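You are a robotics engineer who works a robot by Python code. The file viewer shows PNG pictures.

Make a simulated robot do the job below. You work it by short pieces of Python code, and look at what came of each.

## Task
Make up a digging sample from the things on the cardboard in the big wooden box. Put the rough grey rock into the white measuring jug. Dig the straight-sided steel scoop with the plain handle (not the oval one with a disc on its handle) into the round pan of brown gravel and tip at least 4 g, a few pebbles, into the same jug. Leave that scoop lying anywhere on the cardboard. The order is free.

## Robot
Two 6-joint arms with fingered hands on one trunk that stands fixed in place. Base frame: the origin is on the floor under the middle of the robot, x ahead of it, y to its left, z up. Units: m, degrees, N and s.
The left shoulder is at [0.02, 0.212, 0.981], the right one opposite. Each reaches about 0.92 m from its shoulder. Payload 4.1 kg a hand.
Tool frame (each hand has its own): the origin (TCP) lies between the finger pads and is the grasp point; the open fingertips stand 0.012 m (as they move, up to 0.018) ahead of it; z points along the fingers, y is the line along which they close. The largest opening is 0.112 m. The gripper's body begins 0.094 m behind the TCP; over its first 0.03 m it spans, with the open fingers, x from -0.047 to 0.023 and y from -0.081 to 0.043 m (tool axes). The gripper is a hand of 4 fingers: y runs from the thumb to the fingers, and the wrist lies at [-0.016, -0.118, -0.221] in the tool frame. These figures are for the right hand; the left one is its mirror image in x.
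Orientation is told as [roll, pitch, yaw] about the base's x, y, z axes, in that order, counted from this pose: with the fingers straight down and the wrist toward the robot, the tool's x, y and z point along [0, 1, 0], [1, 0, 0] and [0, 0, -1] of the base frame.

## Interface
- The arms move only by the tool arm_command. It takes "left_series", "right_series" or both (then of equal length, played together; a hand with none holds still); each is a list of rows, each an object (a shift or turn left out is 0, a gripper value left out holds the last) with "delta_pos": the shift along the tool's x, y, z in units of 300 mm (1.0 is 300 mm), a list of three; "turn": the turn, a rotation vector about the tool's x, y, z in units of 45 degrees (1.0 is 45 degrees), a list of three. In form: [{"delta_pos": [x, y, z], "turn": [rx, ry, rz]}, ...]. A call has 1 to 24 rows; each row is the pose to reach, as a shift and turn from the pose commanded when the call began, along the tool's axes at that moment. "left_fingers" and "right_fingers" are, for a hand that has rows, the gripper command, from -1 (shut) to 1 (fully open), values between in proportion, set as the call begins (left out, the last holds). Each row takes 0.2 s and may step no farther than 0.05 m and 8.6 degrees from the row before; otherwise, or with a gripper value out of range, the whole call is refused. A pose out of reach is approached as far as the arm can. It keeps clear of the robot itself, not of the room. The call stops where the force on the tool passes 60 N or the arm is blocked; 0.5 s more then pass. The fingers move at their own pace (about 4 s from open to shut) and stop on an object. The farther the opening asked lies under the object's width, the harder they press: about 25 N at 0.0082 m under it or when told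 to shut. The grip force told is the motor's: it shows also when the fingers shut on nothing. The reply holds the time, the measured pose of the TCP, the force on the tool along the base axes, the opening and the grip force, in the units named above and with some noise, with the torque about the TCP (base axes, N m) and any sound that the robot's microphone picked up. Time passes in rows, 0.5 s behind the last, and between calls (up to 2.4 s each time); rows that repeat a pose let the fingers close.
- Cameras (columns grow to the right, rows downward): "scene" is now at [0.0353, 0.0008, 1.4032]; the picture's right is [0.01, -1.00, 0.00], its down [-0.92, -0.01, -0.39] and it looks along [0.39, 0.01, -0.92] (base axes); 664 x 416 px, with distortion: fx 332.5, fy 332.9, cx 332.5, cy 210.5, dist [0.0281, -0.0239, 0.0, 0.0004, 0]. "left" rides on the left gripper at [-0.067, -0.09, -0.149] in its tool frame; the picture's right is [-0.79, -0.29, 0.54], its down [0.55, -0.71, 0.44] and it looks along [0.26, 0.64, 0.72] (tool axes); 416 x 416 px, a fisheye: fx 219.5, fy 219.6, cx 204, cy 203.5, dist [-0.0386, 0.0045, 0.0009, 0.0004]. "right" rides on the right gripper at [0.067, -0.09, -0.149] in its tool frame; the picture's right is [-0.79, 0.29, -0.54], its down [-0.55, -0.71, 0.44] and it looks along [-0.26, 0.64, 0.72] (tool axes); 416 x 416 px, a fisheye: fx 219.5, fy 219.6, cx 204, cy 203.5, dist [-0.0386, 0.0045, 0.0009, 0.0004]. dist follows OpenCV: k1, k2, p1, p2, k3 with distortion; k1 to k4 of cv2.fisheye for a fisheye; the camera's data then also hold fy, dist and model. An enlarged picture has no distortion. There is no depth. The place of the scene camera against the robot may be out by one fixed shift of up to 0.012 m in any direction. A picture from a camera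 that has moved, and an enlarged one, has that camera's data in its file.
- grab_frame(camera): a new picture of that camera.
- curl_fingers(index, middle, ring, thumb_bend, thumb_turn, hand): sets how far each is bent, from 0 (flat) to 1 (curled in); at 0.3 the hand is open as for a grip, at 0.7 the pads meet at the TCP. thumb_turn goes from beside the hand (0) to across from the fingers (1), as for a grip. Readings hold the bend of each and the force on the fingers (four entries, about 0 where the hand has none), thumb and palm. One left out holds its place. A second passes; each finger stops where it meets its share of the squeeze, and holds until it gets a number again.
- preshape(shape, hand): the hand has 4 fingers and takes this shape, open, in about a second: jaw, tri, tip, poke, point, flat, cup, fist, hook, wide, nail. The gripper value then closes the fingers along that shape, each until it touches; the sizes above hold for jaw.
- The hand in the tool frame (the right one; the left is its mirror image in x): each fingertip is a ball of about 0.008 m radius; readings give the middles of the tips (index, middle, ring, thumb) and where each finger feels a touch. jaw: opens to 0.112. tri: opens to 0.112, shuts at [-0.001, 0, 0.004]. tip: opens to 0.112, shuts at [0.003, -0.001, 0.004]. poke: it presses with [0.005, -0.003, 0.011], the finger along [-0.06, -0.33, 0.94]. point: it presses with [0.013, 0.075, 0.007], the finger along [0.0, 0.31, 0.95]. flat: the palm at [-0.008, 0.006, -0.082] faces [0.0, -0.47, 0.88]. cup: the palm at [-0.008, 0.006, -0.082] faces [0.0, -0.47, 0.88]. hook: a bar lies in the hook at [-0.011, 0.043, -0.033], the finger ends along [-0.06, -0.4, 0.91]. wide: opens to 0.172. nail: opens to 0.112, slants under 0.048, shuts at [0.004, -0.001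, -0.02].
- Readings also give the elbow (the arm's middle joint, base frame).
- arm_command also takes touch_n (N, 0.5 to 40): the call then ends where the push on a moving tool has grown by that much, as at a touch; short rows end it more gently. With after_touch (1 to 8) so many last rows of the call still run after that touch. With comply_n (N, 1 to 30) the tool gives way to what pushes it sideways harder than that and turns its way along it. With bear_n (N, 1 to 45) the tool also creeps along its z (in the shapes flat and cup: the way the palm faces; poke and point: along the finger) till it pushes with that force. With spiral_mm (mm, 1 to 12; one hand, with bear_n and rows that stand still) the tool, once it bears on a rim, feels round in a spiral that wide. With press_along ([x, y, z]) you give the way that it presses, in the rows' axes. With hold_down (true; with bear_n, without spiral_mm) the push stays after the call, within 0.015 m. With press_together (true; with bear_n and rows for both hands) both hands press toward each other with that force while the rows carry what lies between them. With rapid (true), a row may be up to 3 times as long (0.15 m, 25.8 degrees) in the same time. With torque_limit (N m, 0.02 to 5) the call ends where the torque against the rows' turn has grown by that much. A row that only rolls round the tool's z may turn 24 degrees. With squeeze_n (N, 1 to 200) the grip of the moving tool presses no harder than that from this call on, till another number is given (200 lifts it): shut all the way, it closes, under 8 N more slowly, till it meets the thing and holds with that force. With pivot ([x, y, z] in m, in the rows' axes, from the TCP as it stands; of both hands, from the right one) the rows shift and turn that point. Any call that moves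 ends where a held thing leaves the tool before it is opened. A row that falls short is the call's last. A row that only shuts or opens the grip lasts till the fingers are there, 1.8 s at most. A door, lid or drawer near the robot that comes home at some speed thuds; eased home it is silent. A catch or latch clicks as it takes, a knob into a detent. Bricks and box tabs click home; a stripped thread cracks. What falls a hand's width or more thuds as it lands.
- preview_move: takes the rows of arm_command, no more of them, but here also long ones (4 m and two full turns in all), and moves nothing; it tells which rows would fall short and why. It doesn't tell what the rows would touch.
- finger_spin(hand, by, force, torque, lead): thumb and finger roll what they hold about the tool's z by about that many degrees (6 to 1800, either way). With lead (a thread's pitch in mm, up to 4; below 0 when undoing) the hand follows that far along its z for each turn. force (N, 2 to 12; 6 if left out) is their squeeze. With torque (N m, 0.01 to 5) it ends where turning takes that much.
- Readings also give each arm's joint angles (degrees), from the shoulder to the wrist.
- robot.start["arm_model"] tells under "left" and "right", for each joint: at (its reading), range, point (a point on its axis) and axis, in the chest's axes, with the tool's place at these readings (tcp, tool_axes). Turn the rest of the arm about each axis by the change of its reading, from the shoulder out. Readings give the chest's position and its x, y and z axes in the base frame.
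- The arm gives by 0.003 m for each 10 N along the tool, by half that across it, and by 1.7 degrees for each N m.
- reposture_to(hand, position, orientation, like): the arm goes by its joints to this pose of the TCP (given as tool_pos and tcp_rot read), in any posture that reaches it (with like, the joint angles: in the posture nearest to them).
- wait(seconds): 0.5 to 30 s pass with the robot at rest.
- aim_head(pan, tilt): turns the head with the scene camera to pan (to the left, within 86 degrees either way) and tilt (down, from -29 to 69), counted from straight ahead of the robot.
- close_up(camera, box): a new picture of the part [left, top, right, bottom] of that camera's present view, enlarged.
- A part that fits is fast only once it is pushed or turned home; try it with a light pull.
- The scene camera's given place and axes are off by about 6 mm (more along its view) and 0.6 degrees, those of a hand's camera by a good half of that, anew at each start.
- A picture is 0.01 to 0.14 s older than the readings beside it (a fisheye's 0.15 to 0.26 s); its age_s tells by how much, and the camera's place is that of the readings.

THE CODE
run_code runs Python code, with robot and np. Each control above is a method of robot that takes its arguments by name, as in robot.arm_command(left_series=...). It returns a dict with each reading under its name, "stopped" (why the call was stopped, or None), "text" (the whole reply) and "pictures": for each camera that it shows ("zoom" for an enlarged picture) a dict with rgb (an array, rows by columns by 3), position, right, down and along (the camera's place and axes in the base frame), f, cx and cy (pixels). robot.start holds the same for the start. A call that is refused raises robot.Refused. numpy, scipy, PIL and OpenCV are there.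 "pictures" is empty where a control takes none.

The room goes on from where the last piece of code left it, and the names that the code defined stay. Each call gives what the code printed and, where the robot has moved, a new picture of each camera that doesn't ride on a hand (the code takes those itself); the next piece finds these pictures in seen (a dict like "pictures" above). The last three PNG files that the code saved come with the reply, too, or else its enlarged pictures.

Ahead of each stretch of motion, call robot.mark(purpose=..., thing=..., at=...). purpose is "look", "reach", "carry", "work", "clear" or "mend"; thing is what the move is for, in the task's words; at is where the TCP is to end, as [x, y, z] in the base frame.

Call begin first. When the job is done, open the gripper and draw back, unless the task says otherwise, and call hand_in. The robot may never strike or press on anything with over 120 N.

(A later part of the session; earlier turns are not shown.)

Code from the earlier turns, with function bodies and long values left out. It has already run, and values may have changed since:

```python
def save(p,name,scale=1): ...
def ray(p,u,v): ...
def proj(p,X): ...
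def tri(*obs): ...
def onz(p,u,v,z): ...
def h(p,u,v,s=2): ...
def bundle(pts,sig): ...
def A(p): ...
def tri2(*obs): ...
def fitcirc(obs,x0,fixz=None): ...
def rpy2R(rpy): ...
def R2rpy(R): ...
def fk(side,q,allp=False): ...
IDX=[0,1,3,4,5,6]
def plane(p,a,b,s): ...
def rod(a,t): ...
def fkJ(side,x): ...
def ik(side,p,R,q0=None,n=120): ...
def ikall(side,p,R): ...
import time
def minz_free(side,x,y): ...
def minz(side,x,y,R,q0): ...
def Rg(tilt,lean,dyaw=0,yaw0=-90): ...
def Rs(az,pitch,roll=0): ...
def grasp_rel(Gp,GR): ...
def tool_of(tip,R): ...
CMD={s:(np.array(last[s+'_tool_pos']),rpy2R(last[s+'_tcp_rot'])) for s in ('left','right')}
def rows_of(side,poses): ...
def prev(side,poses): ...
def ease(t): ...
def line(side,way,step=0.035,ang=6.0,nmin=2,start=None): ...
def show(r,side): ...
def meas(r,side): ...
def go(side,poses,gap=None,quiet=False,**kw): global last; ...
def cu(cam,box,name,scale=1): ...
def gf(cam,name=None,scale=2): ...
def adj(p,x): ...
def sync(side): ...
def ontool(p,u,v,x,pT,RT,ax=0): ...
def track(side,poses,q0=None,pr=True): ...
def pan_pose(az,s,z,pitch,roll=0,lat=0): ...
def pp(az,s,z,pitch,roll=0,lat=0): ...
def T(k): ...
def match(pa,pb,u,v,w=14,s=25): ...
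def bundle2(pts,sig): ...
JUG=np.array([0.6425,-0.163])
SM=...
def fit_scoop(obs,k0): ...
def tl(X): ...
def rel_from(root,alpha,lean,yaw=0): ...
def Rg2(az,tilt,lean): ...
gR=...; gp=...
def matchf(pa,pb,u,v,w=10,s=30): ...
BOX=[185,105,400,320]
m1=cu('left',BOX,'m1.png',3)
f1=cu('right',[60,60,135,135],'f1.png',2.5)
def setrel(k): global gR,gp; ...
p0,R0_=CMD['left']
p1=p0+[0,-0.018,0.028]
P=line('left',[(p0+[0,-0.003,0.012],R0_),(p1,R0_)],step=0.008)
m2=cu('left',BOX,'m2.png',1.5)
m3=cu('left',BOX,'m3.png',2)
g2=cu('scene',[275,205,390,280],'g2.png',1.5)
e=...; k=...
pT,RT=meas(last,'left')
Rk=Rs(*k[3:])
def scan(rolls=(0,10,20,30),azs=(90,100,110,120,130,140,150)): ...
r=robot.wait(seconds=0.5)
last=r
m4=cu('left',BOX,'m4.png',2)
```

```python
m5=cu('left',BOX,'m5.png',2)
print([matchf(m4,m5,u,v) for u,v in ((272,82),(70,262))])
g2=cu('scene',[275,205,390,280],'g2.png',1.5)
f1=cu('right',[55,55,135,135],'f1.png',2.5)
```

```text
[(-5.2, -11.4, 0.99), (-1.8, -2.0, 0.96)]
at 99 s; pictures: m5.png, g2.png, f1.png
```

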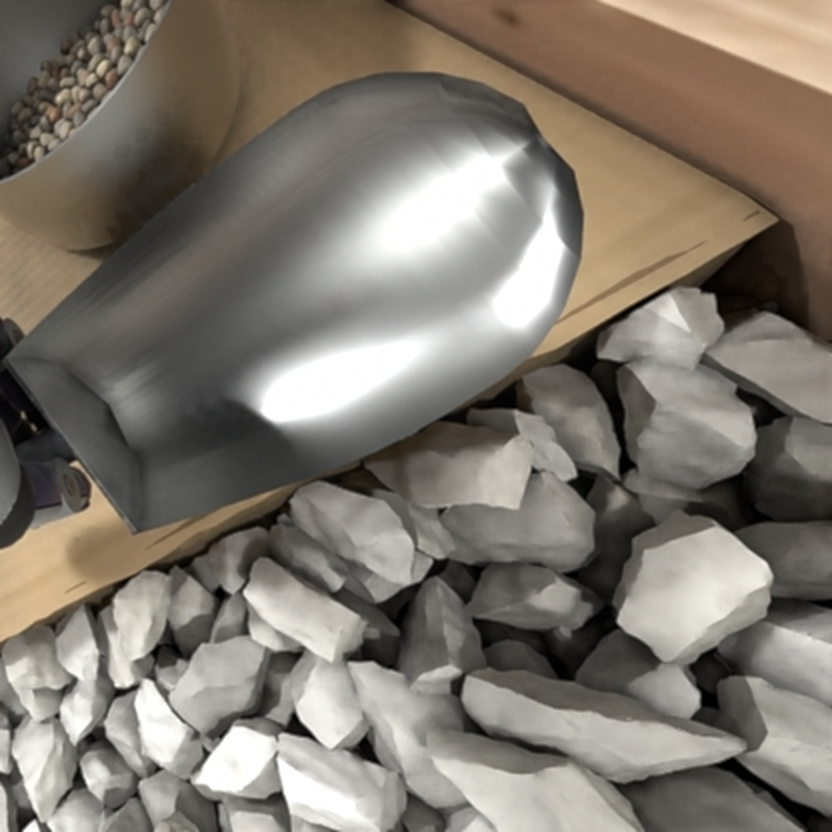

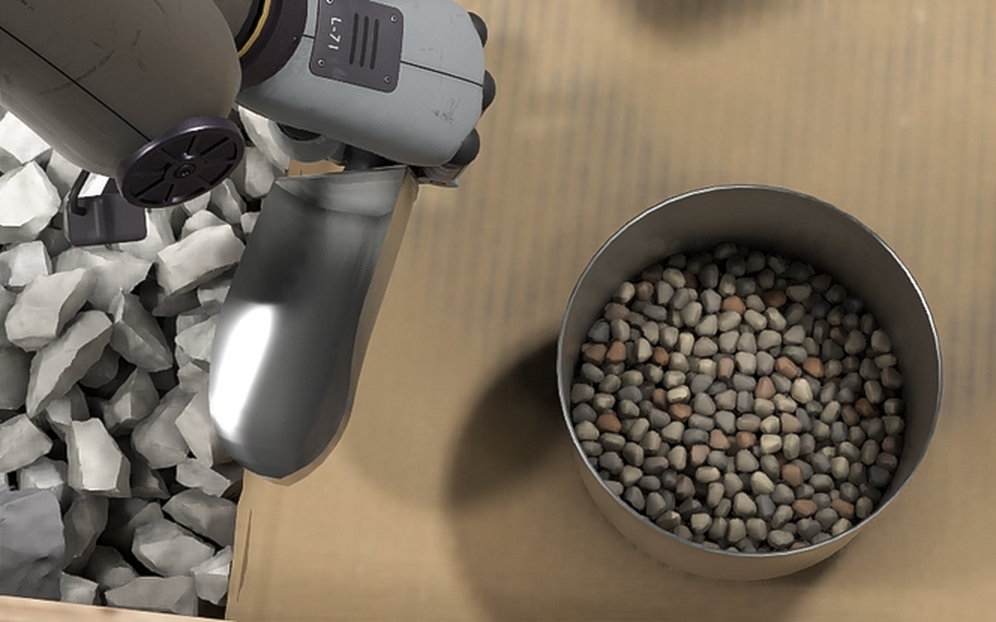

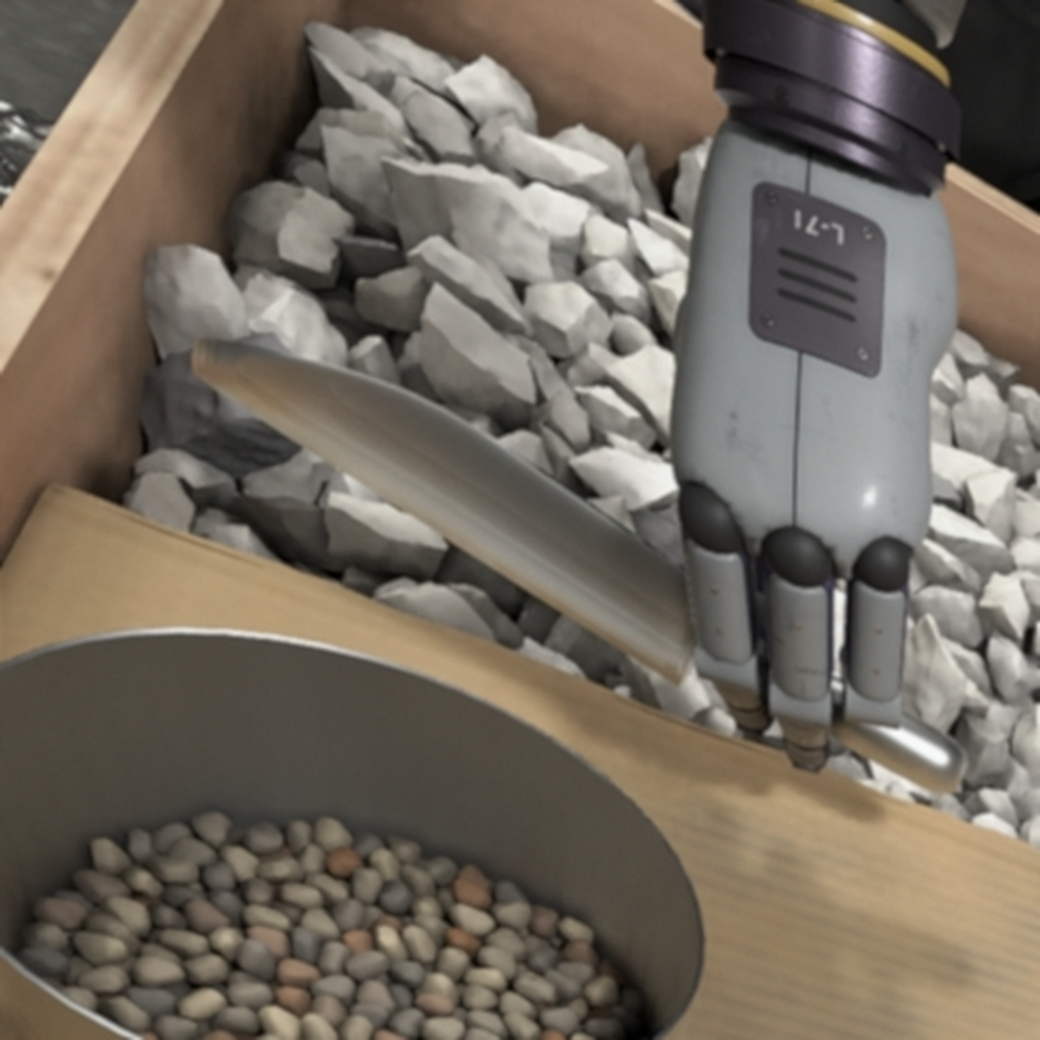

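```python
k,e=fit_scoop([('L',h(m5,135,533)),('R',h(m5,6,358)),('tip',h(m5,540,134)),('L',h(g2,276,178,1.5)),('R',h(g2,408,166,1.5)),('tip',h(g2,270,481,1.5)),('tip',h(f1,197,345,2.5)),('end',h(f1,932,760,2.5))],[0.3,0.08,0.29,172,0,30])
print(k.round(4),e); setrel(k)
pT,RT=meas(last,'left'); Rk=Rs(*k[3:])
for n in SM: print(n,(k[:3]+Rk@SM[n]).round(4),'tool',(RT.T@(k[:3]+Rk@SM[n]-pT)).round(4))
print('wrist in scoop',(gp+gR@[0.016,-0.118,-0.221]).round(3))
scan(rolls=(0,10,20),azs=(60,75,90,105,120,135))
r=robot.wait(seconds=0.5); last=r; show(r,'left')
m6=cu('left',BOX,None); print([matchf(m5,m6,u,v) for u,v in ((268,70),(68,260))])
```

```text
[  0.3039   0.0865   0.3114 165.4372 -10.7378  33.5498] 2.2
L [0.4403 0.0989 0.2936] tool [-0.0165 -0.0379 -0.0028]
R [0.4326 0.0406 0.3316] tool [-0.014   0.015  -0.0485]
tip [0.3056 0.0894 0.3164] tool [-0.1451 -0.0244 -0.048 ]
root [0.4333 0.0625 0.301 ] tool [-0.0196 -0.0026 -0.0156]
end [0.5098 0.0472 0.293 ] tool [0.0557 0.0096 0.0026]
wrist in scoop [-0.076  0.048  0.244]
0 60 [0.0169, 0.0257, 0.0209, 0.0173, 0.0, 0.0]
0 75 [0.0155, 0.0242, 0.0194, 0.0158, 0.0033, 0.0]
0 90 [0.0206, 0.0292, 0.0251, 0.022, 0.0107, 0.006]
0 105 [0.0289, 0.0377, 0.034, 0.0314, 0.0187, 0.0126]
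0 120 [0.0381, 0.0472, 0.0437, 0.0414, 0.0263, 0.018]
0 135 [0.0464, 0.056, 0.0526, 0.0505, 0.0328, 0.0211]
10 60 [0.0254, 0.0344, 0.0304, 0.0279, 0.0112, 0.0029]
10 75 [0.0177, 0.0262, 0.0212, 0.0175, 0.0019, 0.0]
10 90 [0.0154, 0.0239, 0.019, 0.0152, 0.002, 0.0]
10 105 [0.0188, 0.0274, 0.023, 0.0197, 0.0066, 0.0017]
10 120 [0.0255, 0.0344, 0.0304, 0.0276, 0.0128, 0.0065]
10 135 [0.0336, 0.0429, 0.0391, 0.0366, 0.0191, 0.0102]
20 60 [0.0397, 0.0489, 0.0458, 0.044, 0.0296, 0.0243]
20 75 [0.0292, 0.0377, 0.0339, 0.0313, 0.0187, 0.016]
20 90 [0.0207, 0.0289, 0.0242, 0.0206, 0.0078, 0.0075]
20 105 [0.0169, 0.0253, 0.0204, 0.0166, 0.0034, 0.0]
20 120 [0.0184, 0.0272, 0.0227, 0.0194, 0.0049, 0.0]
20 135 [0.0238, 0.0331, 0.029, 0.0262, 0.0092, 0.0]
t 101.6 stopped None
  left_tool_pos [0.455, 0.0605, 0.2883]
  left_tcp_rot [8.9, 7.8, -93.1]
  left_force [0.9, -0.1, -0.7]
  left_mean force [-0.02, -0.22, -1.32]
  left_wrist_torque [-0.02, -0.02, 0.01]
  left_finger_gap 0.004
  left_gripper_force 12.1
  left_shape fingers
  left_bend [0.7, 0.63, 0.79, 0.7, 1.0]
  left_finger forces [4.7, 6.6, 5.3, 0.0, 7.4, 0.1]
  left_fingertips [[-0.0069, 0.0075, 0.0028], [0.0108, 0.0099, 0.0119], [0.0282, -0.0093, -0.0131], [0.001, -0.0092, 0.0041]]
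  left_touch [[-0.0059, 0.0069, -0.007], [0.0124, 0.0112, -0.0023], [0.0249, -0.002, -0.0095], [-0.0014, -0.0058, -0.005]]
  left_joint angles [10.6, 111.6, 0.0, 67.9, -73.2, -11.2, -34.8]
[(-0.2, -0.2, 1.0), (0.0, 0.0, 1.0)]
at 102 s; pictures: scene, 143_zoom.png
```

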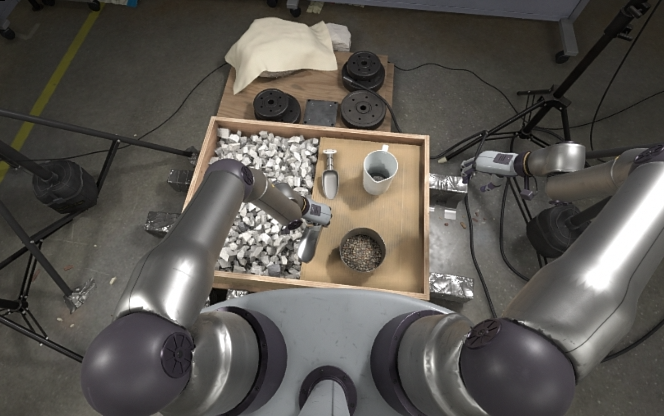

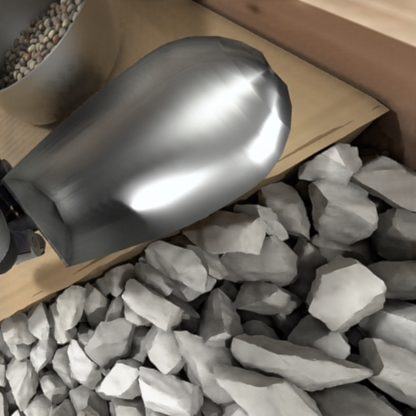

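```python
kcur=k.copy()
gp,gR=rel_from([-0.0196,-0.0026,-0.0156],-13,41,9); print('check',(gp+gR@[0.016,-0.118,-0.221]).round(3))
for al,rel,yw in ((0,45,5),(6,45,5)):
    gp,gR=rel_from([-0.0196,-0.002,-0.011],al,rel,yw); print(al,rel,(gp+gR@[0.016,-0.118,-0.221]).round(3))
    scan(rolls=(0,10,20),azs=(75,90,105,120,135))
    for az in range(60,331,30):
        print('level',az,[ (lambda o:(o[0][[4,5,6]].round(0).tolist(),o[1]))(ikall('left',*T(pp(az,0.04,z,-6,5)))[0]) for z in (0.35,0.42)])
    for az in range(180,331,30):
        print('pour',az,[ikall('left',*T([JUG[0]-0.015,JUG[1]+0.015,z,az,pitch,5]))[0][1] for pitch,z in ((-3,0.41),(15,0.392),(30,0.388),(45,0.385))])
```

```text
check [-0.08   0.041  0.246]
0 45 [-0.134  0.066  0.25 ]
0 75 [0.0, 0.0043, 0.0041, 0.0049, 0.0028, 0.0201]
0 90 [0.0018, 0.0132, 0.0131, 0.0138, 0.0103, 0.0102]
0 105 [0.0108, 0.0222, 0.0218, 0.0224, 0.017, 0.0145]
0 120 [0.0186, 0.0301, 0.0295, 0.0299, 0.0227, 0.0184]
0 135 [0.0248, 0.0366, 0.0358, 0.0361, 0.0268, 0.0217]
10 75 [0.0, 0.0, 0.0, 0.0, 0.0, 0.0025]
10 90 [0.0, 0.0018, 0.0008, 0.001, 0.0, 0.002]
10 105 [0.0, 0.0081, 0.0072, 0.0075, 0.0036, 0.006]
10 120 [0.0039, 0.0153, 0.0143, 0.0144, 0.0089, 0.0086]
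10 135 [0.0107, 0.0222, 0.021, 0.021, 0.0129, 0.0098]
20 75 [0.0, 0.0104, 0.0097, 0.0103, 0.0091, 0.0265]
20 90 [0.0, 0.0025, 0.0009, 0.0003, 0.0, 0.0229]
20 105 [0.0, 0.0013, 0.0, 0.0, 0.0, 0.0179]
20 120 [0.0, 0.0048, 0.0035, 0.0032, 0.0, 0.0117]
20 135 [0.0, 0.0104, 0.0089, 0.0086, 0.001, 0.0048]
level 60 [([-109.0, 15.0, -58.0], 0.0), ([-118.0, 15.0, -48.0], 0.0)]
level 90 [([-79.0, 14.0, -58.0], 0.0184), ([-55.0, 17.0, -75.0], 0.0)]
level 120 [([-69.0, 16.0, -44.0], 0.0339), ([-30.0, 33.0, -76.0], 0.0)]
level 150 [([-60.0, 20.0, -30.0], 0.0383), ([-30.0, 38.0, -55.0], 0.0056)]
level 180 [([-52.0, 25.0, -14.0], 0.03), ([-31.0, 42.0, -32.0], 0.0)]
level 210 [([-46.0, 30.0, 4.0], 0.0105), ([-46.0, 30.0, 8.0], 0.0)]
level 240 [([-69.0, 24.0, 52.0], 0.0), ([-79.0, 22.0, 65.0], 0.0)]
level 270 [([-110.0, 23.0, 116.0], 0.0), ([-114.0, 24.0, 124.0], 0.0)]
level 300 [([-133.0, 28.0, 167.0], 0.0), ([97.0, -20.0, -56.0], 0.0)]
level 330 [([-144.0, 32.0, -147.0], 0.0), ([-146.0, 33.0, -140.0], 0.0)]
pour 180 [0.172, 0.1257, 0.0848, 0.051]
pour 210 [0.1464, 0.1128, 0.0877, 0.072]
pour 240 [0.1061, 0.0926, 0.0884, 0.0938]
pour 270 [0.0593, 0.0698, 0.0872, 0.1136]
pour 300 [0.016, 0.0478, 0.0825, 0.1255]
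pour 330 [0.0, 0.0312, 0.0731, 0.1225]
6 45 [-0.156  0.065  0.249]
0 75 [0.0, 0.0, 0.0012, 0.0038, 0.0055, 0.0088]
0 90 [0.0, 0.0082, 0.0097, 0.012, 0.0125, 0.0139]
0 105 [0.0038, 0.0165, 0.0176, 0.0196, 0.0186, 0.0191]
0 120 [0.0108, 0.0236, 0.0245, 0.0262, 0.0231, 0.0239]
0 135 [0.0166, 0.0295, 0.0301, 0.0316, 0.0275, 0.0277]
10 75 [0.0, 0.0, 0.0, 0.0, 0.0, 0.0037]
10 90 [0.0, 0.0, 0.0, 0.0, 0.0013, 0.0092]
10 105 [0.0, 0.0025, 0.0035, 0.0054, 0.0073, 0.0136]
10 120 [0.0, 0.0091, 0.0097, 0.0114, 0.0132, 0.0164]
10 135 [0.0024, 0.0151, 0.0154, 0.0168, 0.0155, 0.0175]
20 75 [0.0, 0.0053, 0.0065, 0.0092, 0.0176, 0.0314]
20 90 [0.0, 0.0, 0.0, 0.0, 0.0055, 0.0312]
20 105 [0.0, 0.0, 0.0, 0.0, 0.0, 0.0291]
20 120 [0.0, 0.0, 0.0, 0.0007, 0.0004, 0.025]
20 135 [0.0, 0.0034, 0.0035, 0.0048, 0.0036, 0.0191]
level 60 [([-98.0, 17.0, -61.0], 0.0071), ([-102.0, 17.0, -54.0], 0.0)]
level 90 [([-72.0, 16.0, -59.0], 0.0298), ([-37.0, 27.0, -87.0], 0.0)]
level 120 [([-60.0, 18.0, -49.0], 0.0464), ([-28.0, 38.0, -75.0], 0.0115)]
level 150 [([-49.0, 22.0, -37.0], 0.0502), ([-27.0, 42.0, -56.0], 0.0182)]
level 180 [([-41.0, 27.0, -22.0], 0.0399), ([-25.0, 46.0, -35.0], 0.0097)]
level 210 [([-36.0, 32.0, -3.0], 0.0168), ([-31.0, 36.0, -4.0], 0.0)]
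level 240 [([-54.0, 22.0, 40.0], 0.0), ([-68.0, 19.0, 56.0], 0.0)]
level 270 [([-120.0, 20.0, 124.0], 0.0), ([-124.0, 21.0, 132.0], 0.0)]
level 300 [([86.0, -16.0, -48.0], 0.0), ([78.0, -16.0, -32.0], 0.0)]
level 330 [([-154.0, 38.0, -139.0], 0.0), ([-155.0, 40.0, -132.0], 0.0)]
pour 180 [0.1823, 0.1342, 0.0908, 0.0527]
pour 210 [0.154, 0.1179, 0.0901, 0.0707]
pour 240 [0.1092, 0.0926, 0.0858, 0.0889]
pour 270 [0.0565, 0.0638, 0.0792, 0.1043]
pour 300 [0.0073, 0.0367, 0.0702, 0.1125]
pour 330 [0.0, 0.0179, 0.0592, 0.1082]
at 102 s; pictures: none, as the robot has not moved
```

```python
for al,rel,yw in ((3,45,5),):
    gp,gR=rel_from([-0.0196,-0.002,-0.011],al,rel,yw)
    for roll in (0,-15):
      for az in range(-20,141,20):
        print('pour',roll,az,[(lambda o:(o[0][[4,5,6]].round(0).tolist(),o[1]))(ikall('left',*T([JUG[0]-0.015,JUG[1]+0.015,z,az,pitch,roll]))[0]) for pitch,z in ((-3,0.41),(15,0.392),(30,0.388),(45,0.385))])
    for roll in (-10,0,10):
      for az in (0,15,30,45,60,75):
        print('dig',roll,az,[(lambda o:(o[0][[4,5,6]].round(0).tolist(),o[1]))(ikall('left',*pan_pose(az,s,z,pitch,roll))[0]) for s,pitch,z in ((0.01,42,0.246),(0.058,31,0.243),(0.064,20,0.27),(0.064,5,0.31))])
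```

```text
pour 0 -20 [([-22.0, 30.0, 113.0], 0.0), ([-10.0, 69.0, 104.0], 0.0206), ([-7.0, 79.0, 106.0], 0.0611), ([-4.0, 86.0, 110.0], 0.1087)]
pour 0 0 [([-23.0, 25.0, 141.0], 0.0), ([-2.0, 64.0, 123.0], 0.0142), ([4.0, 76.0, 122.0], 0.0499), ([9.0, 84.0, 124.0], 0.0924)]
pour 0 20 [([-20.0, 31.0, 162.0], 0.0), ([3.0, 56.0, 142.0], 0.016), ([12.0, 70.0, 138.0], 0.0412), ([-164.0, -74.0, -54.0], 0.0714)]
pour 0 40 [([-26.0, 28.0, -169.0], 0.0259), ([5.0, 45.0, 162.0], 0.0267), ([-163.0, -55.0, -40.0], 0.0334), ([-153.0, -64.0, -45.0], 0.0522)]
pour 0 60 [([-40.0, 21.0, -136.0], 0.0625), ([1.0, 33.0, -172.0], 0.0463), ([-154.0, -41.0, -29.0], 0.033), ([-141.0, -52.0, -39.0], 0.035)]
pour 0 80 [([-59.0, 16.0, -102.0], 0.0998), ([-92.0, -1.0, -69.0], 0.0704), ([-143.0, -26.0, -21.0], 0.0389), ([-126.0, -37.0, -36.0], 0.0213)]
pour 0 100 [([-67.0, 14.0, -79.0], 0.1336), ([-84.0, 3.0, -60.0], 0.0901), ([-107.0, -9.0, -38.0], 0.0489), ([-102.0, -22.0, -42.0], 0.0131)]
pour 0 120 [([-71.0, 14.0, -61.0], 0.1606), ([-84.0, 6.0, -46.0], 0.1111), ([-90.0, -0.0, -38.0], 0.0625), ([-59.0, -8.0, -65.0], 0.0188)]
pour 0 140 [([-72.0, 14.0, -45.0], 0.1783), ([-85.0, 9.0, -30.0], 0.1271), ([-97.0, 7.0, -18.0], 0.0777), ([-146.0, 7.0, 31.0], 0.036)]
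pour -15 -20 [([5.0, 40.0, 82.0], 0.0), ([3.0, 69.0, 93.0], 0.0234), ([4.0, 79.0, 101.0], 0.0589), ([7.0, 87.0, 109.0], 0.1017)]
pour -15 0 [([10.0, 21.0, 101.0], 0.0), ([11.0, 61.0, 109.0], 0.0042), ([14.0, 75.0, 115.0], 0.0361), ([-164.0, -78.0, -71.0], 0.0727)]
pour -15 20 [([-150.0, -2.0, -87.0], 0.0), ([-162.0, -36.0, -70.0], 0.0), ([-160.0, -60.0, -65.0], 0.0144), ([-154.0, -70.0, -61.0], 0.0447)]
pour -15 40 [([-105.0, 6.0, -101.0], 0.0), ([-153.0, -23.0, -56.0], 0.0), ([-148.0, -45.0, -55.0], 0.0018), ([-141.0, -58.0, -56.0], 0.0203)]
pour -15 60 [([-91.0, 12.0, -92.0], 0.0348), ([-105.0, -4.0, -77.0], 0.0137), ([-130.0, -26.0, -53.0], 0.0), ([-124.0, -42.0, -56.0], 0.0009)]
pour -15 80 [([-89.0, 14.0, -77.0], 0.0793), ([-90.0, 3.0, -71.0], 0.0411), ([-92.0, -9.0, -67.0], 0.0088), ([-74.0, -26.0, -85.0], 0.0)]
pour -15 100 [([-87.0, 16.0, -64.0], 0.1207), ([-95.0, 8.0, -51.0], 0.0772), ([-97.0, 1.0, -46.0], 0.0378), ([-31.0, -13.0, -104.0], 0.0043)]
pour -15 120 [([-85.0, 18.0, -52.0], 0.1553), ([-97.0, 13.0, -36.0], 0.1095), ([-115.0, 10.0, -14.0], 0.0658), ([-164.0, 12.0, 38.0], 0.0317)]
pour -15 140 [([-82.0, 20.0, -41.0], 0.1809), ([-96.0, 17.0, -23.0], 0.1348), ([-112.0, 17.0, -4.0], 0.0906), ([-138.0, 22.0, 25.0], 0.0503)]
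dig -10 0 [([16.0, 50.0, 106.0], 0.018), ([13.0, 39.0, 104.0], 0.0174), ([15.0, 25.0, 100.0], 0.0), ([-11.0, -11.0, 126.0], 0.0)]
dig -10 15 [([-164.0, -36.0, -82.0], 0.0082), ([-164.0, -24.0, -86.0], 0.0089), ([-70.0, -9.0, -168.0], 0.0), ([-8.0, -19.0, 143.0], 0.0)]
dig -10 30 [([-131.0, -26.0, -102.0], 0.0), ([-103.0, -15.0, -129.0], 0.0), ([57.0, 14.0, 85.0], 0.0), ([-2.0, -23.0, 159.0], 0.0025)]
dig -10 45 [([-78.0, -29.0, -135.0], 0.0), ([-58.0, -24.0, -152.0], 0.0), ([-27.0, -26.0, -170.0], 0.0001), ([7.0, -22.0, 171.0], 0.0118)]
dig -10 60 [([-51.0, -39.0, -140.0], 0.006), ([-37.0, -32.0, -151.0], 0.0095), ([-16.0, -29.0, -160.0], 0.0106), ([-164.0, 27.0, -22.0], 0.0172)]
dig -10 75 [([-33.0, -46.0, -136.0], 0.0175), ([-23.0, -38.0, -145.0], 0.0207), ([-4.0, -30.0, -152.0], 0.0198), ([-158.0, 28.0, -9.0], 0.0204)]
dig 0 0 [([10.0, 53.0, 115.0], 0.0229), ([5.0, 41.0, 117.0], 0.0207), ([1.0, 28.0, 120.0], 0.0), ([-139.0, 16.0, -116.0], 0.0)]
dig 0 15 [([21.0, 48.0, 117.0], 0.0168), ([15.0, 36.0, 120.0], 0.015), ([13.0, 22.0, 124.0], 0.0), ([-150.0, 16.0, -89.0], 0.0)]
dig 0 30 [([-157.0, -33.0, -73.0], 0.0067), ([-164.0, -23.0, -68.0], 0.0064), ([-69.0, -6.0, -147.0], 0.0), ([-156.0, 16.0, -65.0], 0.0)]
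dig 0 45 [([-118.0, -25.0, -97.0], 0.0), ([-96.0, -15.0, -116.0], 0.0), ([-44.0, -12.0, -152.0], 0.0), ([-158.0, 16.0, -45.0], 0.0)]
dig 0 60 [([-74.0, -29.0, -122.0], 0.0), ([-56.0, -22.0, -134.0], 0.0), ([-28.0, -17.0, -148.0], 0.0), ([-154.0, 16.0, -30.0], 0.002)]
dig 0 75 [([-49.0, -37.0, -126.0], 0.0018), ([-36.0, -28.0, -135.0], 0.0042), ([-15.0, -19.0, -143.0], 0.0039), ([-146.0, 16.0, -20.0], 0.007)]
dig 10 0 [([4.0, 55.0, 122.0], 0.0316), ([-3.0, 44.0, 127.0], 0.0288), ([-9.0, 33.0, 135.0], 0.0047), ([-106.0, 16.0, -134.0], 0.0)]
dig 10 15 [([14.0, 52.0, 126.0], 0.0266), ([6.0, 41.0, 132.0], 0.0243), ([0.0, 30.0, 141.0], 0.0042), ([-107.0, 13.0, -116.0], 0.0)]
dig 10 30 [([24.0, 47.0, 129.0], 0.0214), ([16.0, 37.0, 136.0], 0.0198), ([9.0, 26.0, 147.0], 0.004), ([-108.0, 10.0, -99.0], 0.0)]
dig 10 45 [([-151.0, -32.0, -63.0], 0.0103), ([-163.0, -24.0, -52.0], 0.011), ([18.0, 22.0, 152.0], 0.0042), ([-107.0, 8.0, -84.0], 0.0)]
dig 10 60 [([-120.0, -27.0, -80.0], 0.0006), ([-125.0, -16.0, -74.0], 0.0), ([-78.0, -7.0, -105.0], 0.0), ([-103.0, 7.0, -72.0], 0.0)]
dig 10 75 [([-78.0, -29.0, -104.0], 0.0), ([-67.0, -19.0, -110.0], 0.0), ([-49.0, -10.0, -114.0], 0.0), ([-95.0, 6.0, -64.0], 0.0)]
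at 102 s; pictures: none, as the robot has not moved
```

```python
def ikseed(side,p,R):
    best=None
    for q5 in (-120,-60,0,60,120):
        b=max(((np.trace(fkJ(side,np.radians([-8,112,62,q5,-30,q7]))[1]@R.T),q7) for q7 in range(-165,166,30)))
        if best is None or b[0]>best[0]: best=(b[0],q5,b[1])
    return ik(side,p,R,[-8,112,0,62,best[1],-30,best[2]],50)
def seq_ok(ks,tol=0.0015):
    q=None
    for k_ in ks:
        q,e=ikseed('left',*T(k_)) if q is None else ik('left',*T(k_),q,50)
        if e>tol or q[5]>-4: return False
    return True
t0=time.time()
for al in (-6,0,8,16,24):
  for rel in (-20,-8,4,16,28):
    gp,gR=rel_from([-0.021,-0.001,-0.009+0.021*np.tan(np.radians(al))],al,rel,4)
    dig={roll:[az for az in range(120,301,15) if seq_ok([pp(az,s,z,pitch,roll) for s,pitch,z in ((0.01,42,0.246),(0.058,31,0.243),(0.064,20,0.27),(0.064,8,0.31))])] for roll in (-10,0,12)}
    pour={roll:[az for az in range(200,291,10) if seq_ok([[JUG[0]-0.017,JUG[1]+0.013,0.385,az,pitch,roll] for pitch in (25,40)])] for roll in (0,15,25)}
    f=lambda d:{r_:(v[0],v[-1]) for r_,v in d.items() if v}
    print(al,rel,(gp+gR@[0.016,-0.118,-0.221]).round(3),'dig',f(dig),'pour',f(pour))
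print(time.time()-t0)
```

```text
-6 -20 [-0.116 -0.184  0.175] dig {} pour {}
-6 -8 [-0.116 -0.148  0.21 ] dig {} pour {}
-6 4 [-0.116 -0.104  0.236] dig {} pour {}
-6 16 [-0.116 -0.056  0.253] dig {} pour {}
-6 28 [-0.116 -0.006  0.259] dig {} pour {}
0 -20 [-0.137 -0.185  0.177] dig {} pour {0: (240, 240)}
0 -8 [-0.137 -0.148  0.212] dig {} pour {15: (230, 250)}
0 4 [-0.137 -0.104  0.239] dig {} pour {15: (240, 240), 25: (230, 250)}
0 16 [-0.137 -0.056  0.255] dig {0: (135, 135), 12: (150, 150)} pour {25: (240, 240)}
0 28 [-0.137 -0.005  0.262] dig {12: (135, 135)} pour {}
8 -20 [-0.167 -0.185  0.177] dig {} pour {0: (230, 260), 15: (240, 260)}
8 -8 [-0.167 -0.148  0.212] dig {-10: (165, 180), 0: (165, 180)} pour {0: (240, 250), 15: (230, 260), 25: (230, 260)}
8 4 [-0.167 -0.104  0.239] dig {0: (165, 180), 12: (165, 180)} pour {15: (240, 260), 25: (230, 260)}
8 16 [-0.167 -0.056  0.255] dig {12: (165, 180)} pour {25: (240, 250)}
8 28 [-0.167 -0.005  0.262] dig {} pour {}
16 -20 [-0.197 -0.184  0.173] dig {-10: (180, 195)} pour {0: (230, 280), 15: (240, 280), 25: (250, 260)}
16 -8 [-0.197 -0.147  0.208] dig {-10: (180, 210), 0: (180, 195), 12: (195, 195)} pour {0: (240, 270), 15: (230, 280), 25: (230, 280)}
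16 4 [-0.197 -0.104  0.235] dig {0: (180, 210), 12: (180, 195)} pour {15: (240, 270), 25: (230, 280)}
16 16 [-0.197 -0.057  0.251] dig {12: (180, 210)} pour {15: (250, 250), 25: (240, 270)}
16 28 [-0.197 -0.007  0.258] dig {} pour {}
24 -20 [-0.227 -0.181  0.166] dig {-10: (195, 210), 0: (195, 210)} pour {0: (230, 290), 15: (240, 290), 25: (250, 280)}
24 -8 [-0.227 -0.146  0.2  ] dig {-10: (195, 225), 0: (195, 210), 12: (195, 210)} pour {0: (250, 290), 15: (230, 290), 25: (240, 290)}
24 4 [-0.227 -0.105  0.226] dig {-10: (240, 270), 0: (195, 240), 12: (195, 210)} pour {0: (250, 250), 15: (250, 290), 25: (230, 290)}
24 16 [-0.227 -0.059  0.244] dig {-10: (240, 285), 0: (240, 270), 12: (195, 240)} pour {15: (250, 270), 25: (250, 290)}
24 28 [-0.227 -0.011  0.251] dig {-10: (300, 300), 0: (240, 300), 12: (240, 270)} pour {25: (250, 270)}
24.237828969955444
at 102 s; pictures: none, as the robot has not moved
```

```python
setrel(kcur); sync('left')
FTl=np.array(last['left_fingertips'])
for az in (172,178):
  for roll in (33,28,23,18,13):
    for zt,pitch in ((0.242,3),):
        p,R=T([0.283,0.078,zt,az,pitch,roll]); q,e=ik('left',p,R,last['left_joint angles'])
        print(az,roll,p.round(4),R2rpy(R).round(0),q[IDX],e,'tips low',((p+FTl@R.T)[:,2]-0.008).round(4),'root',(np.array([0.283,0.078,zt])+Rs(az,pitch,roll)@SM['root']).round(3))
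```

```text
172 33 [0.4372 0.0693 0.2559] [ 23.   5. -85.] [ 12.  117.7  67.7 -34.7 -28.1 -75.4] 0.0 tips low [0.242  0.2402 0.2716 0.2454] root [0.413 0.069 0.263]
172 28 [0.4371 0.0687 0.257 ] [ 24.  10. -85.] [  7.6 118.   66.9 -21.5 -27.  -84.8] 0.0 tips low [0.2424 0.2408 0.2736 0.2474] root [0.413 0.068 0.264]
172 23 [0.4369 0.0681 0.2581] [ 25.  15. -84.] [  3.6 118.   65.9  -8.9 -25.8 -94.2] 0.0033 tips low [0.2429 0.2415 0.2754 0.2493] root [0.413 0.066 0.264]
172 18 [0.4368 0.0674 0.259 ] [ 26.  20. -83.] [   0.2  118.    64.4    3.7  -24.6 -104.1] 0.0081 tips low [0.2433 0.2421 0.277  0.2511] root [0.412 0.065 0.265]
172 13 [0.4366 0.0665 0.26  ] [ 28.  25. -83.] [  -2.5  118.    62.5   16.4  -23.5 -115.1] 0.0138 tips low [0.2437 0.2428 0.2783 0.2529] root [0.412 0.064 0.265]
178 33 [0.4373 0.0854 0.2559] [ 23.   5. -79.] [ 12.9 117.2  68.8 -29.  -30.7 -76.6] 0.0 tips low [0.242  0.2402 0.2716 0.2454] root [0.413 0.083 0.263]
178 28 [0.4372 0.0849 0.257 ] [ 24.  10. -79.] [  8.6 117.6  67.6 -16.8 -29.4 -85. ] 0.0 tips low [0.2424 0.2408 0.2736 0.2474] root [0.413 0.081 0.264]
178 23 [0.4371 0.0842 0.2581] [ 25.  15. -78.] [  4.6 118.   65.7  -4.4 -27.7 -94. ] 0.0014 tips low [0.2429 0.2415 0.2754 0.2493] root [0.413 0.08  0.264]
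178 18 [0.4371 0.0835 0.259 ] [ 26.  20. -77.] [   1.3  118.    63.8    7.9  -26.1 -103.7] 0.0062 tips low [0.2433 0.2421 0.277  0.2511] root [0.413 0.079 0.265]
178 13 [0.437  0.0827 0.26  ] [ 28.  25. -77.] [  -1.2  118.    61.5   20.7  -24.7 -114.9] 0.0119 tips low [0.2437 0.2428 0.2783 0.2529] root [0.413 0.077 0.265]
at 102 s; pictures: none, as the robot has not moved
```

```python
p,R=T([0.285,0.074,0.2435,175,4,27]); print(p)
robot.mark(purpose='mend',thing='straight-sided steel scoop with the plain handle',at=[float(v) for v in p])
P=line('left',[T([0.29,0.076,0.258,174,2,28]),(p,R)],step=0.008,ang=3)
r=go('left',P)
r=robot.curl_fingers(index=0.58,middle=0.58,ring=0.865,hand='left'); last=r; show(r,'left')
m5=cu('left',BOX,'m5.png',2)
g2=cu('scene',[275,205,390,280],'g2.png',1.5)
```

```text
[0.43905504 0.07270157 0.2614229 ]
t 103.5 stopped None
  left_tool_pos [0.437, 0.0715, 0.2613]
  left_tcp_rot [24.9, 11.1, -80.8]
  left_force [0.7, 0.6, -0.8]
  left_wrist_torque [0.03, -0.05, -0.03]
  left_finger_gap 0.0037
  left_gripper_force 11.9
  left_shape fingers
  left_bend [0.7, 0.62, 0.79, 0.7, 1.0]
  left_finger forces [4.6, 6.7, 5.2, 0.0, 7.1, 0.1]
  left_fingertips [[-0.0069, 0.0075, 0.0028], [0.012, 0.0107, 0.0114], [0.0282, -0.0093, -0.0131], [0.001, -0.0092, 0.0041]]
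  left_touch [[-0.006, 0.0064, -0.0067], [0.0135, 0.0121, -0.002], [0.024, -0.0015, -0.0077], [-0.0011, -0.0058, -0.0061]]
  left_joint angles [6.1, 117.4, 0.0, 68.5, -14.7, -30.1, -87.4]
  left joints allow a turn about the tool's z of [30.0, 0.0]
  cmd [0.4391 0.0727 0.2614] [ 24.9  11.  -81.3]
t 104.8 stopped None
  left_tool_pos [0.437, 0.0713, 0.2617]
  left_tcp_rot [24.8, 11.2, -80.7]
  left_force [0.7, 0.0, -0.2]
  left_mean force [0.32, -0.15, -0.38]
  left_wrist_torque [-0.02, -0.02, 0.0]
  left_finger_gap 0.0205
  left_gripper_force 0.1
  left_shape fingers
  left_bend [0.58, 0.53, 0.84, 0.69, 1.0]
  left_finger forces [0.1, 0.0, 0.0, 0.1, 0.1, 0.1]
  left_fingertips [[-0.0087, 0.0261, 0.0029], [0.011, 0.0264, 0.0109], [0.0266, -0.0195, -0.0221], [0.0002, -0.0096, 0.0029]]
  left_joint angles [6.1, 117.3, 0.0, 68.5, -14.7, -30.0, -87.3]
at 105 s; pictures: scene, m5.png, g2.png
```

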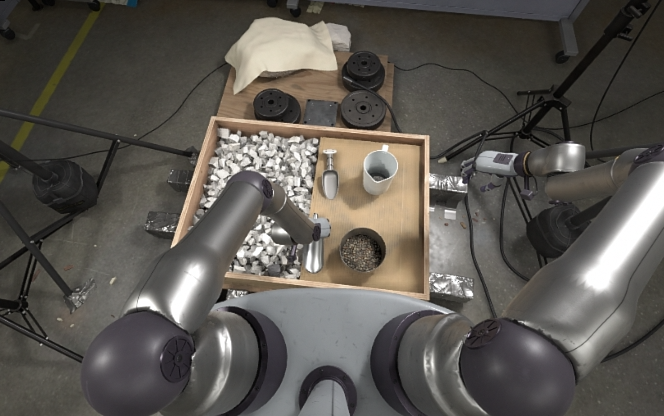

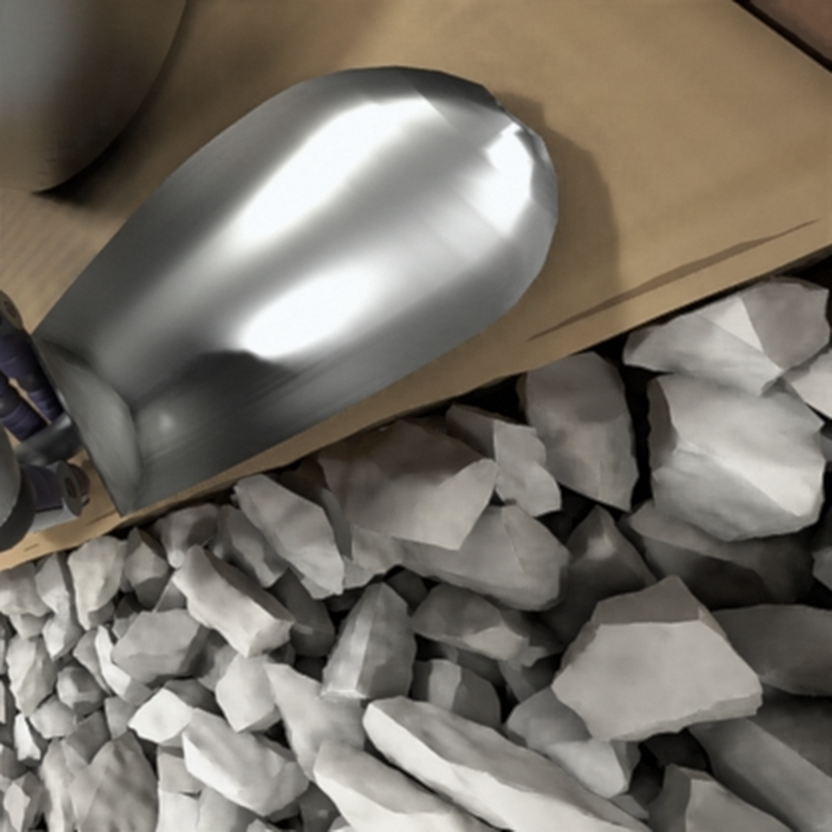

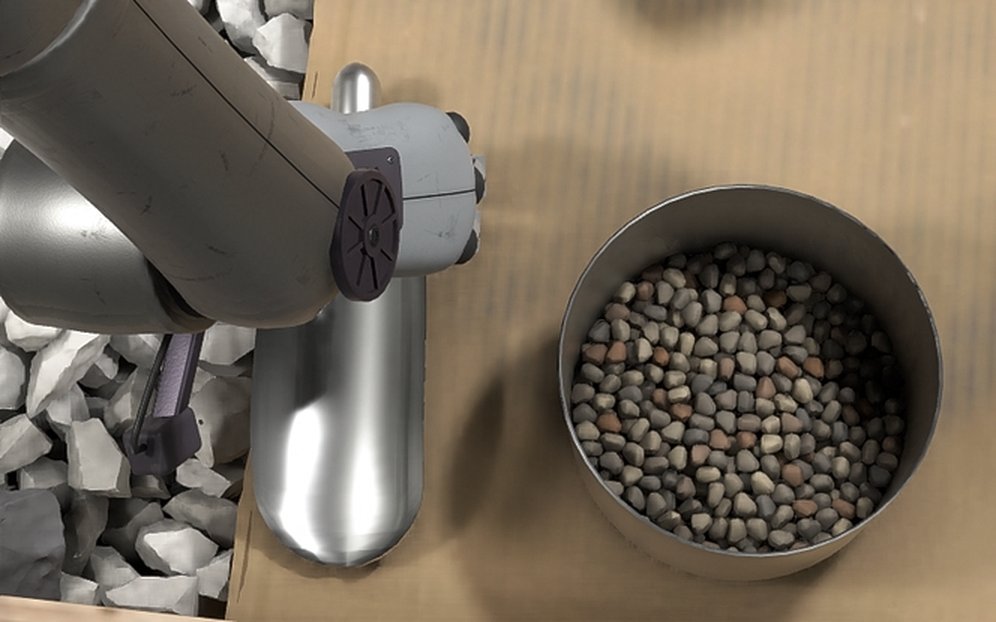

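```python
k,e=fit_scoop([('L',h(m5,122,517)),('R',h(m5,32,333)),('tip',h(m5,512,112)),('tip',h(g2,341,565,1.5)),('end',h(g2,356,88,1.5))],[0.285,0.07,0.24,178,0,10])
print(k.round(4),e)
pT,RT=meas(last,'left'); Rk=Rs(*k[3:])
for n in SM: print(n,(k[:3]+Rk@SM[n]).round(4),'tool',(RT.T@(k[:3]+Rk@SM[n]-pT)).round(4))
for x,y,az in ((0.438,0.052,178),(0.438,0.052,182)):
  print(x,y,az)
  for tilt in (-4,-6,-8,-10,-12):
    print(tilt,[minz('left',x,y,Rg2(az,tilt,lean),[10,105,0,68,-80,-15,-25])[0] for lean in (0,3,6,9)])
```

```text
[  0.2846   0.0651   0.2392 179.554    1.3189   4.4543] 1.8
L [0.4142 0.1014 0.2704] tool [-0.0152 -0.0345 -0.0093]
R [0.4135 0.0316 0.2758] tool [-0.0182  0.0319 -0.0312]
tip [0.2844 0.0656 0.2452] tool [-0.1459 -0.0154 -0.0455]
root [0.4151 0.0654 0.2592] tool [-0.0213  0.0027 -0.0076]
end [0.4929 0.0654 0.2689] tool [0.0534 0.0131 0.0137]
0.438 0.052 178
-4 [0.2734, 0.2694, 0.2666, 0.2644]
-6 [0.2678, 0.2634, 0.26, 0.2578]
-8 [0.2637, 0.2594, 0.2569, 0.2559]
-10 [0.2606, 0.2572, 0.2553, 0.2553]
-12 [0.2584, 0.2556, 0.2547, 0.255]
0.438 0.052 182
-4 [0.2672, 0.2634, 0.2606, 0.2587]
-6 [0.2628, 0.2594, 0.2572, 0.2566]
-8 [0.26, 0.2569, 0.2556, 0.2559]
-10 [0.2581, 0.2556, 0.255, 0.2556]
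-12 [0.2572, 0.2553, 0.2547, 0.2556]
at 105 s; pictures: none, as the robot has not moved
```

```python
sync('left')
RG=Rg2(181,-6,3); p=np.array([0.4405,0.0635,0.261])
robot.mark(purpose='mend',thing='straight-sided steel scoop with the plain handle',at=[float(v) for v in p])
P=line('left',[(p,RG)],ang=3.5); track('left',P[-2:])
r=go('left',P)
m5=cu('left',BOX,'m5.png',2)
g2=cu('scene',[275,205,390,280],'g2.png',1.5)
```

```text
[0.44  0.064 0.261] [ 16.1 116.5  62.1 -81.7 -14.7 -26.5] 0.0
[0.44  0.064 0.261] [  19.3  117.5   58.3 -102.9  -15.4   -7.8] 0.0
t 107.1 stopped None
  left_tool_pos [0.4434, 0.0655, 0.2613]
  left_tcp_rot [6.0, 3.0, -88.8]
  left_force [0.1, -0.5, -0.9]
  left_wrist_torque [0.02, 0.0, 0.03]
  left_finger_gap 0.0167
  left_gripper_force 2.8
  left_shape fingers
  left_bend [0.57, 0.58, 0.84, 0.77, 1.0]
  left_finger forces [0.6, 2.4, 0.1, 0.0, 3.1, 0.0]
  left_fingertips [[-0.0087, 0.0261, 0.0029], [0.0109, 0.0209, 0.0088], [0.0266, -0.0195, -0.0221], [0.0002, -0.0039, 0.0003]]
  left_touch [[-0.01, 0.0206, 0.0005], [0.0111, 0.018, 0.0026], None, [0.001, 0.0029, 0.0002]]
  left_joint angles [19.6, 117.3, 0.0, 58.1, -104.8, -15.5, -6.1]
  left joints allow a turn about the tool's z of [0.0, 0.0]
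  cmd [0.4405 0.0635 0.261 ] [  6.    3.  -88.7]
at 108 s; pictures: scene, m5.png, g2.png
```

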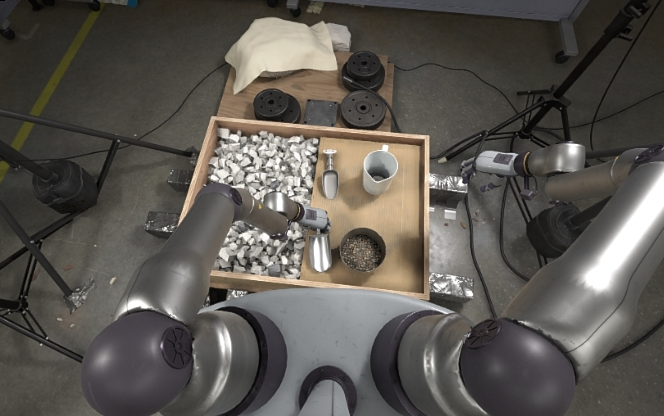

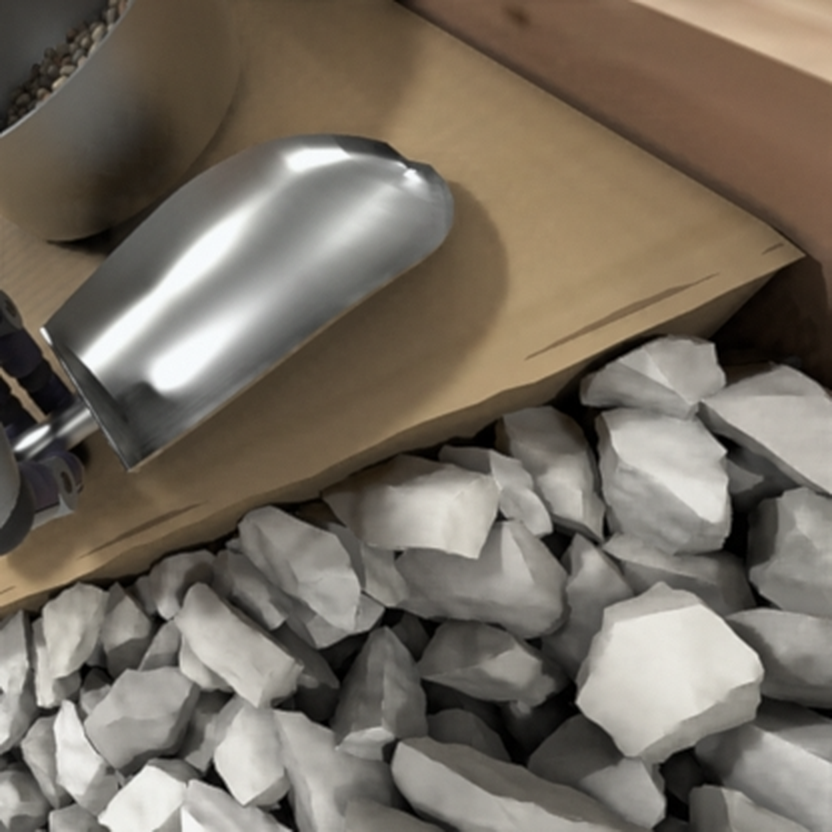

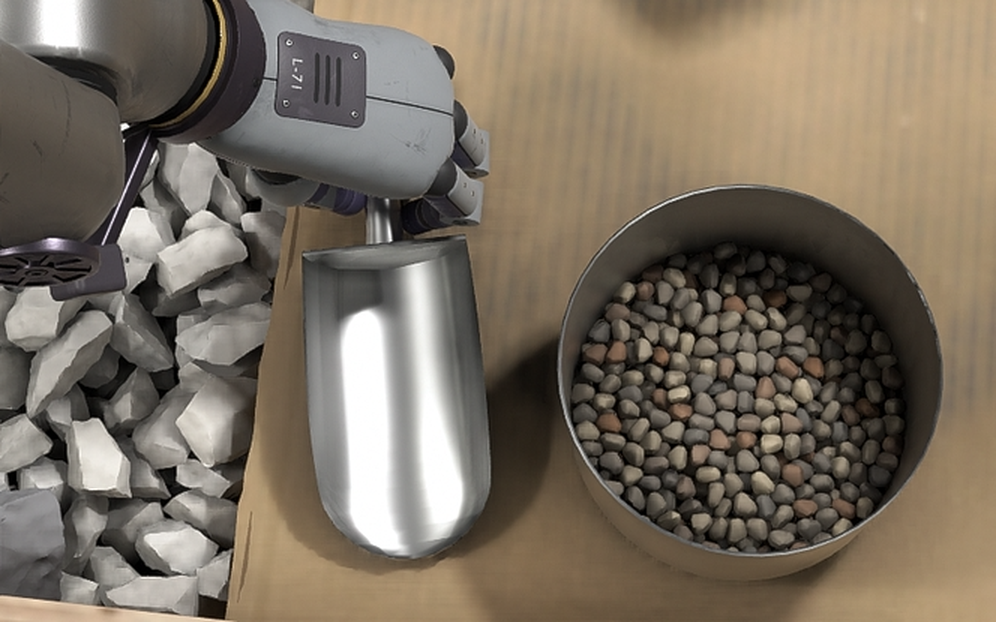

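```python
def report(obs,k0):
    k,e=fit_scoop(obs,k0); setrel(k); pT,RT=meas(last,'left'); Rk=Rs(*k[3:])
    tl_={n:RT.T@(k[:3]+Rk@SM[n]-pT) for n in SM}; d=tl_['end']-tl_['root']; lr=tl_['R']-tl_['L']
    print('scoop',k.round(4),'err',e,'root',tl_['root'].round(4),'alpha %.1f yaw %.1f rel %.1f'%(np.degrees(np.arcsin(-d[2]/np.linalg.norm(d))),np.degrees(np.arctan2(d[1],d[0])),np.degrees(np.arcsin(-gR[1,2]))),'wrist',(gp+gR@[0.016,-0.118,-0.221]).round(3))
    return k
k=report([('L',h(m5,130,472)),('R',h(m5,42,330)),('tip',h(m5,410,161)),('L',h(g2,302,253,1.5)),('R',h(g2,465,236,1.5)),('tip',h(g2,398,559,1.5))],[0.285,0.05,0.24,182,0,-10])
r=robot.curl_fingers(index=0.70,middle=0.68,hand='left'); last=r; show(r,'left')
m5=cu('left',BOX,'m5.png',2)
g2=cu('scene',[275,205,390,280],'g2.png',1.5)
```

```text
scoop [  0.2898   0.04     0.2424 185.7163   1.3826   1.7826] err 2.5 root [-0.0237  0.0114 -0.0043] alpha 1.0 yaw -5.0 rel 4.3 wrist [-0.162 -0.109  0.246]
t 111.0 stopped None
  left_tool_pos [0.4432, 0.0655, 0.2612]
  left_tcp_rot [5.9, 2.9, -88.7]
  left_force [0.0, 0.3, 0.2]
  left_mean force [-0.07, 0.0, -0.24]
  left_wrist_torque [0.02, 0.04, 0.02]
  left_finger_gap 0.0152
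  left_gripper_force 4.8
  left_shape fingers
  left_bend [0.58, 0.6, 0.84, 0.77, 1.0]
  left_finger forces [1.0, 4.4, 0.1, 0.0, 5.2, 0.0]
  left_fingertips [[-0.009, 0.0231, 0.0049], [0.0108, 0.0187, 0.0077], [0.0266, -0.0195, -0.0221], [-0.0001, -0.006, 0.0014]]
  left_touch [[-0.0091, 0.018, -0.0013], [0.011, 0.0138, 0.0032], None, [0.0014, 0.0005, 0.0001]]
  left_joint angles [19.6, 117.3, 0.0, 58.1, -104.8, -15.6, -6.2]
at 112 s; pictures: scene, m5.png, g2.png
```

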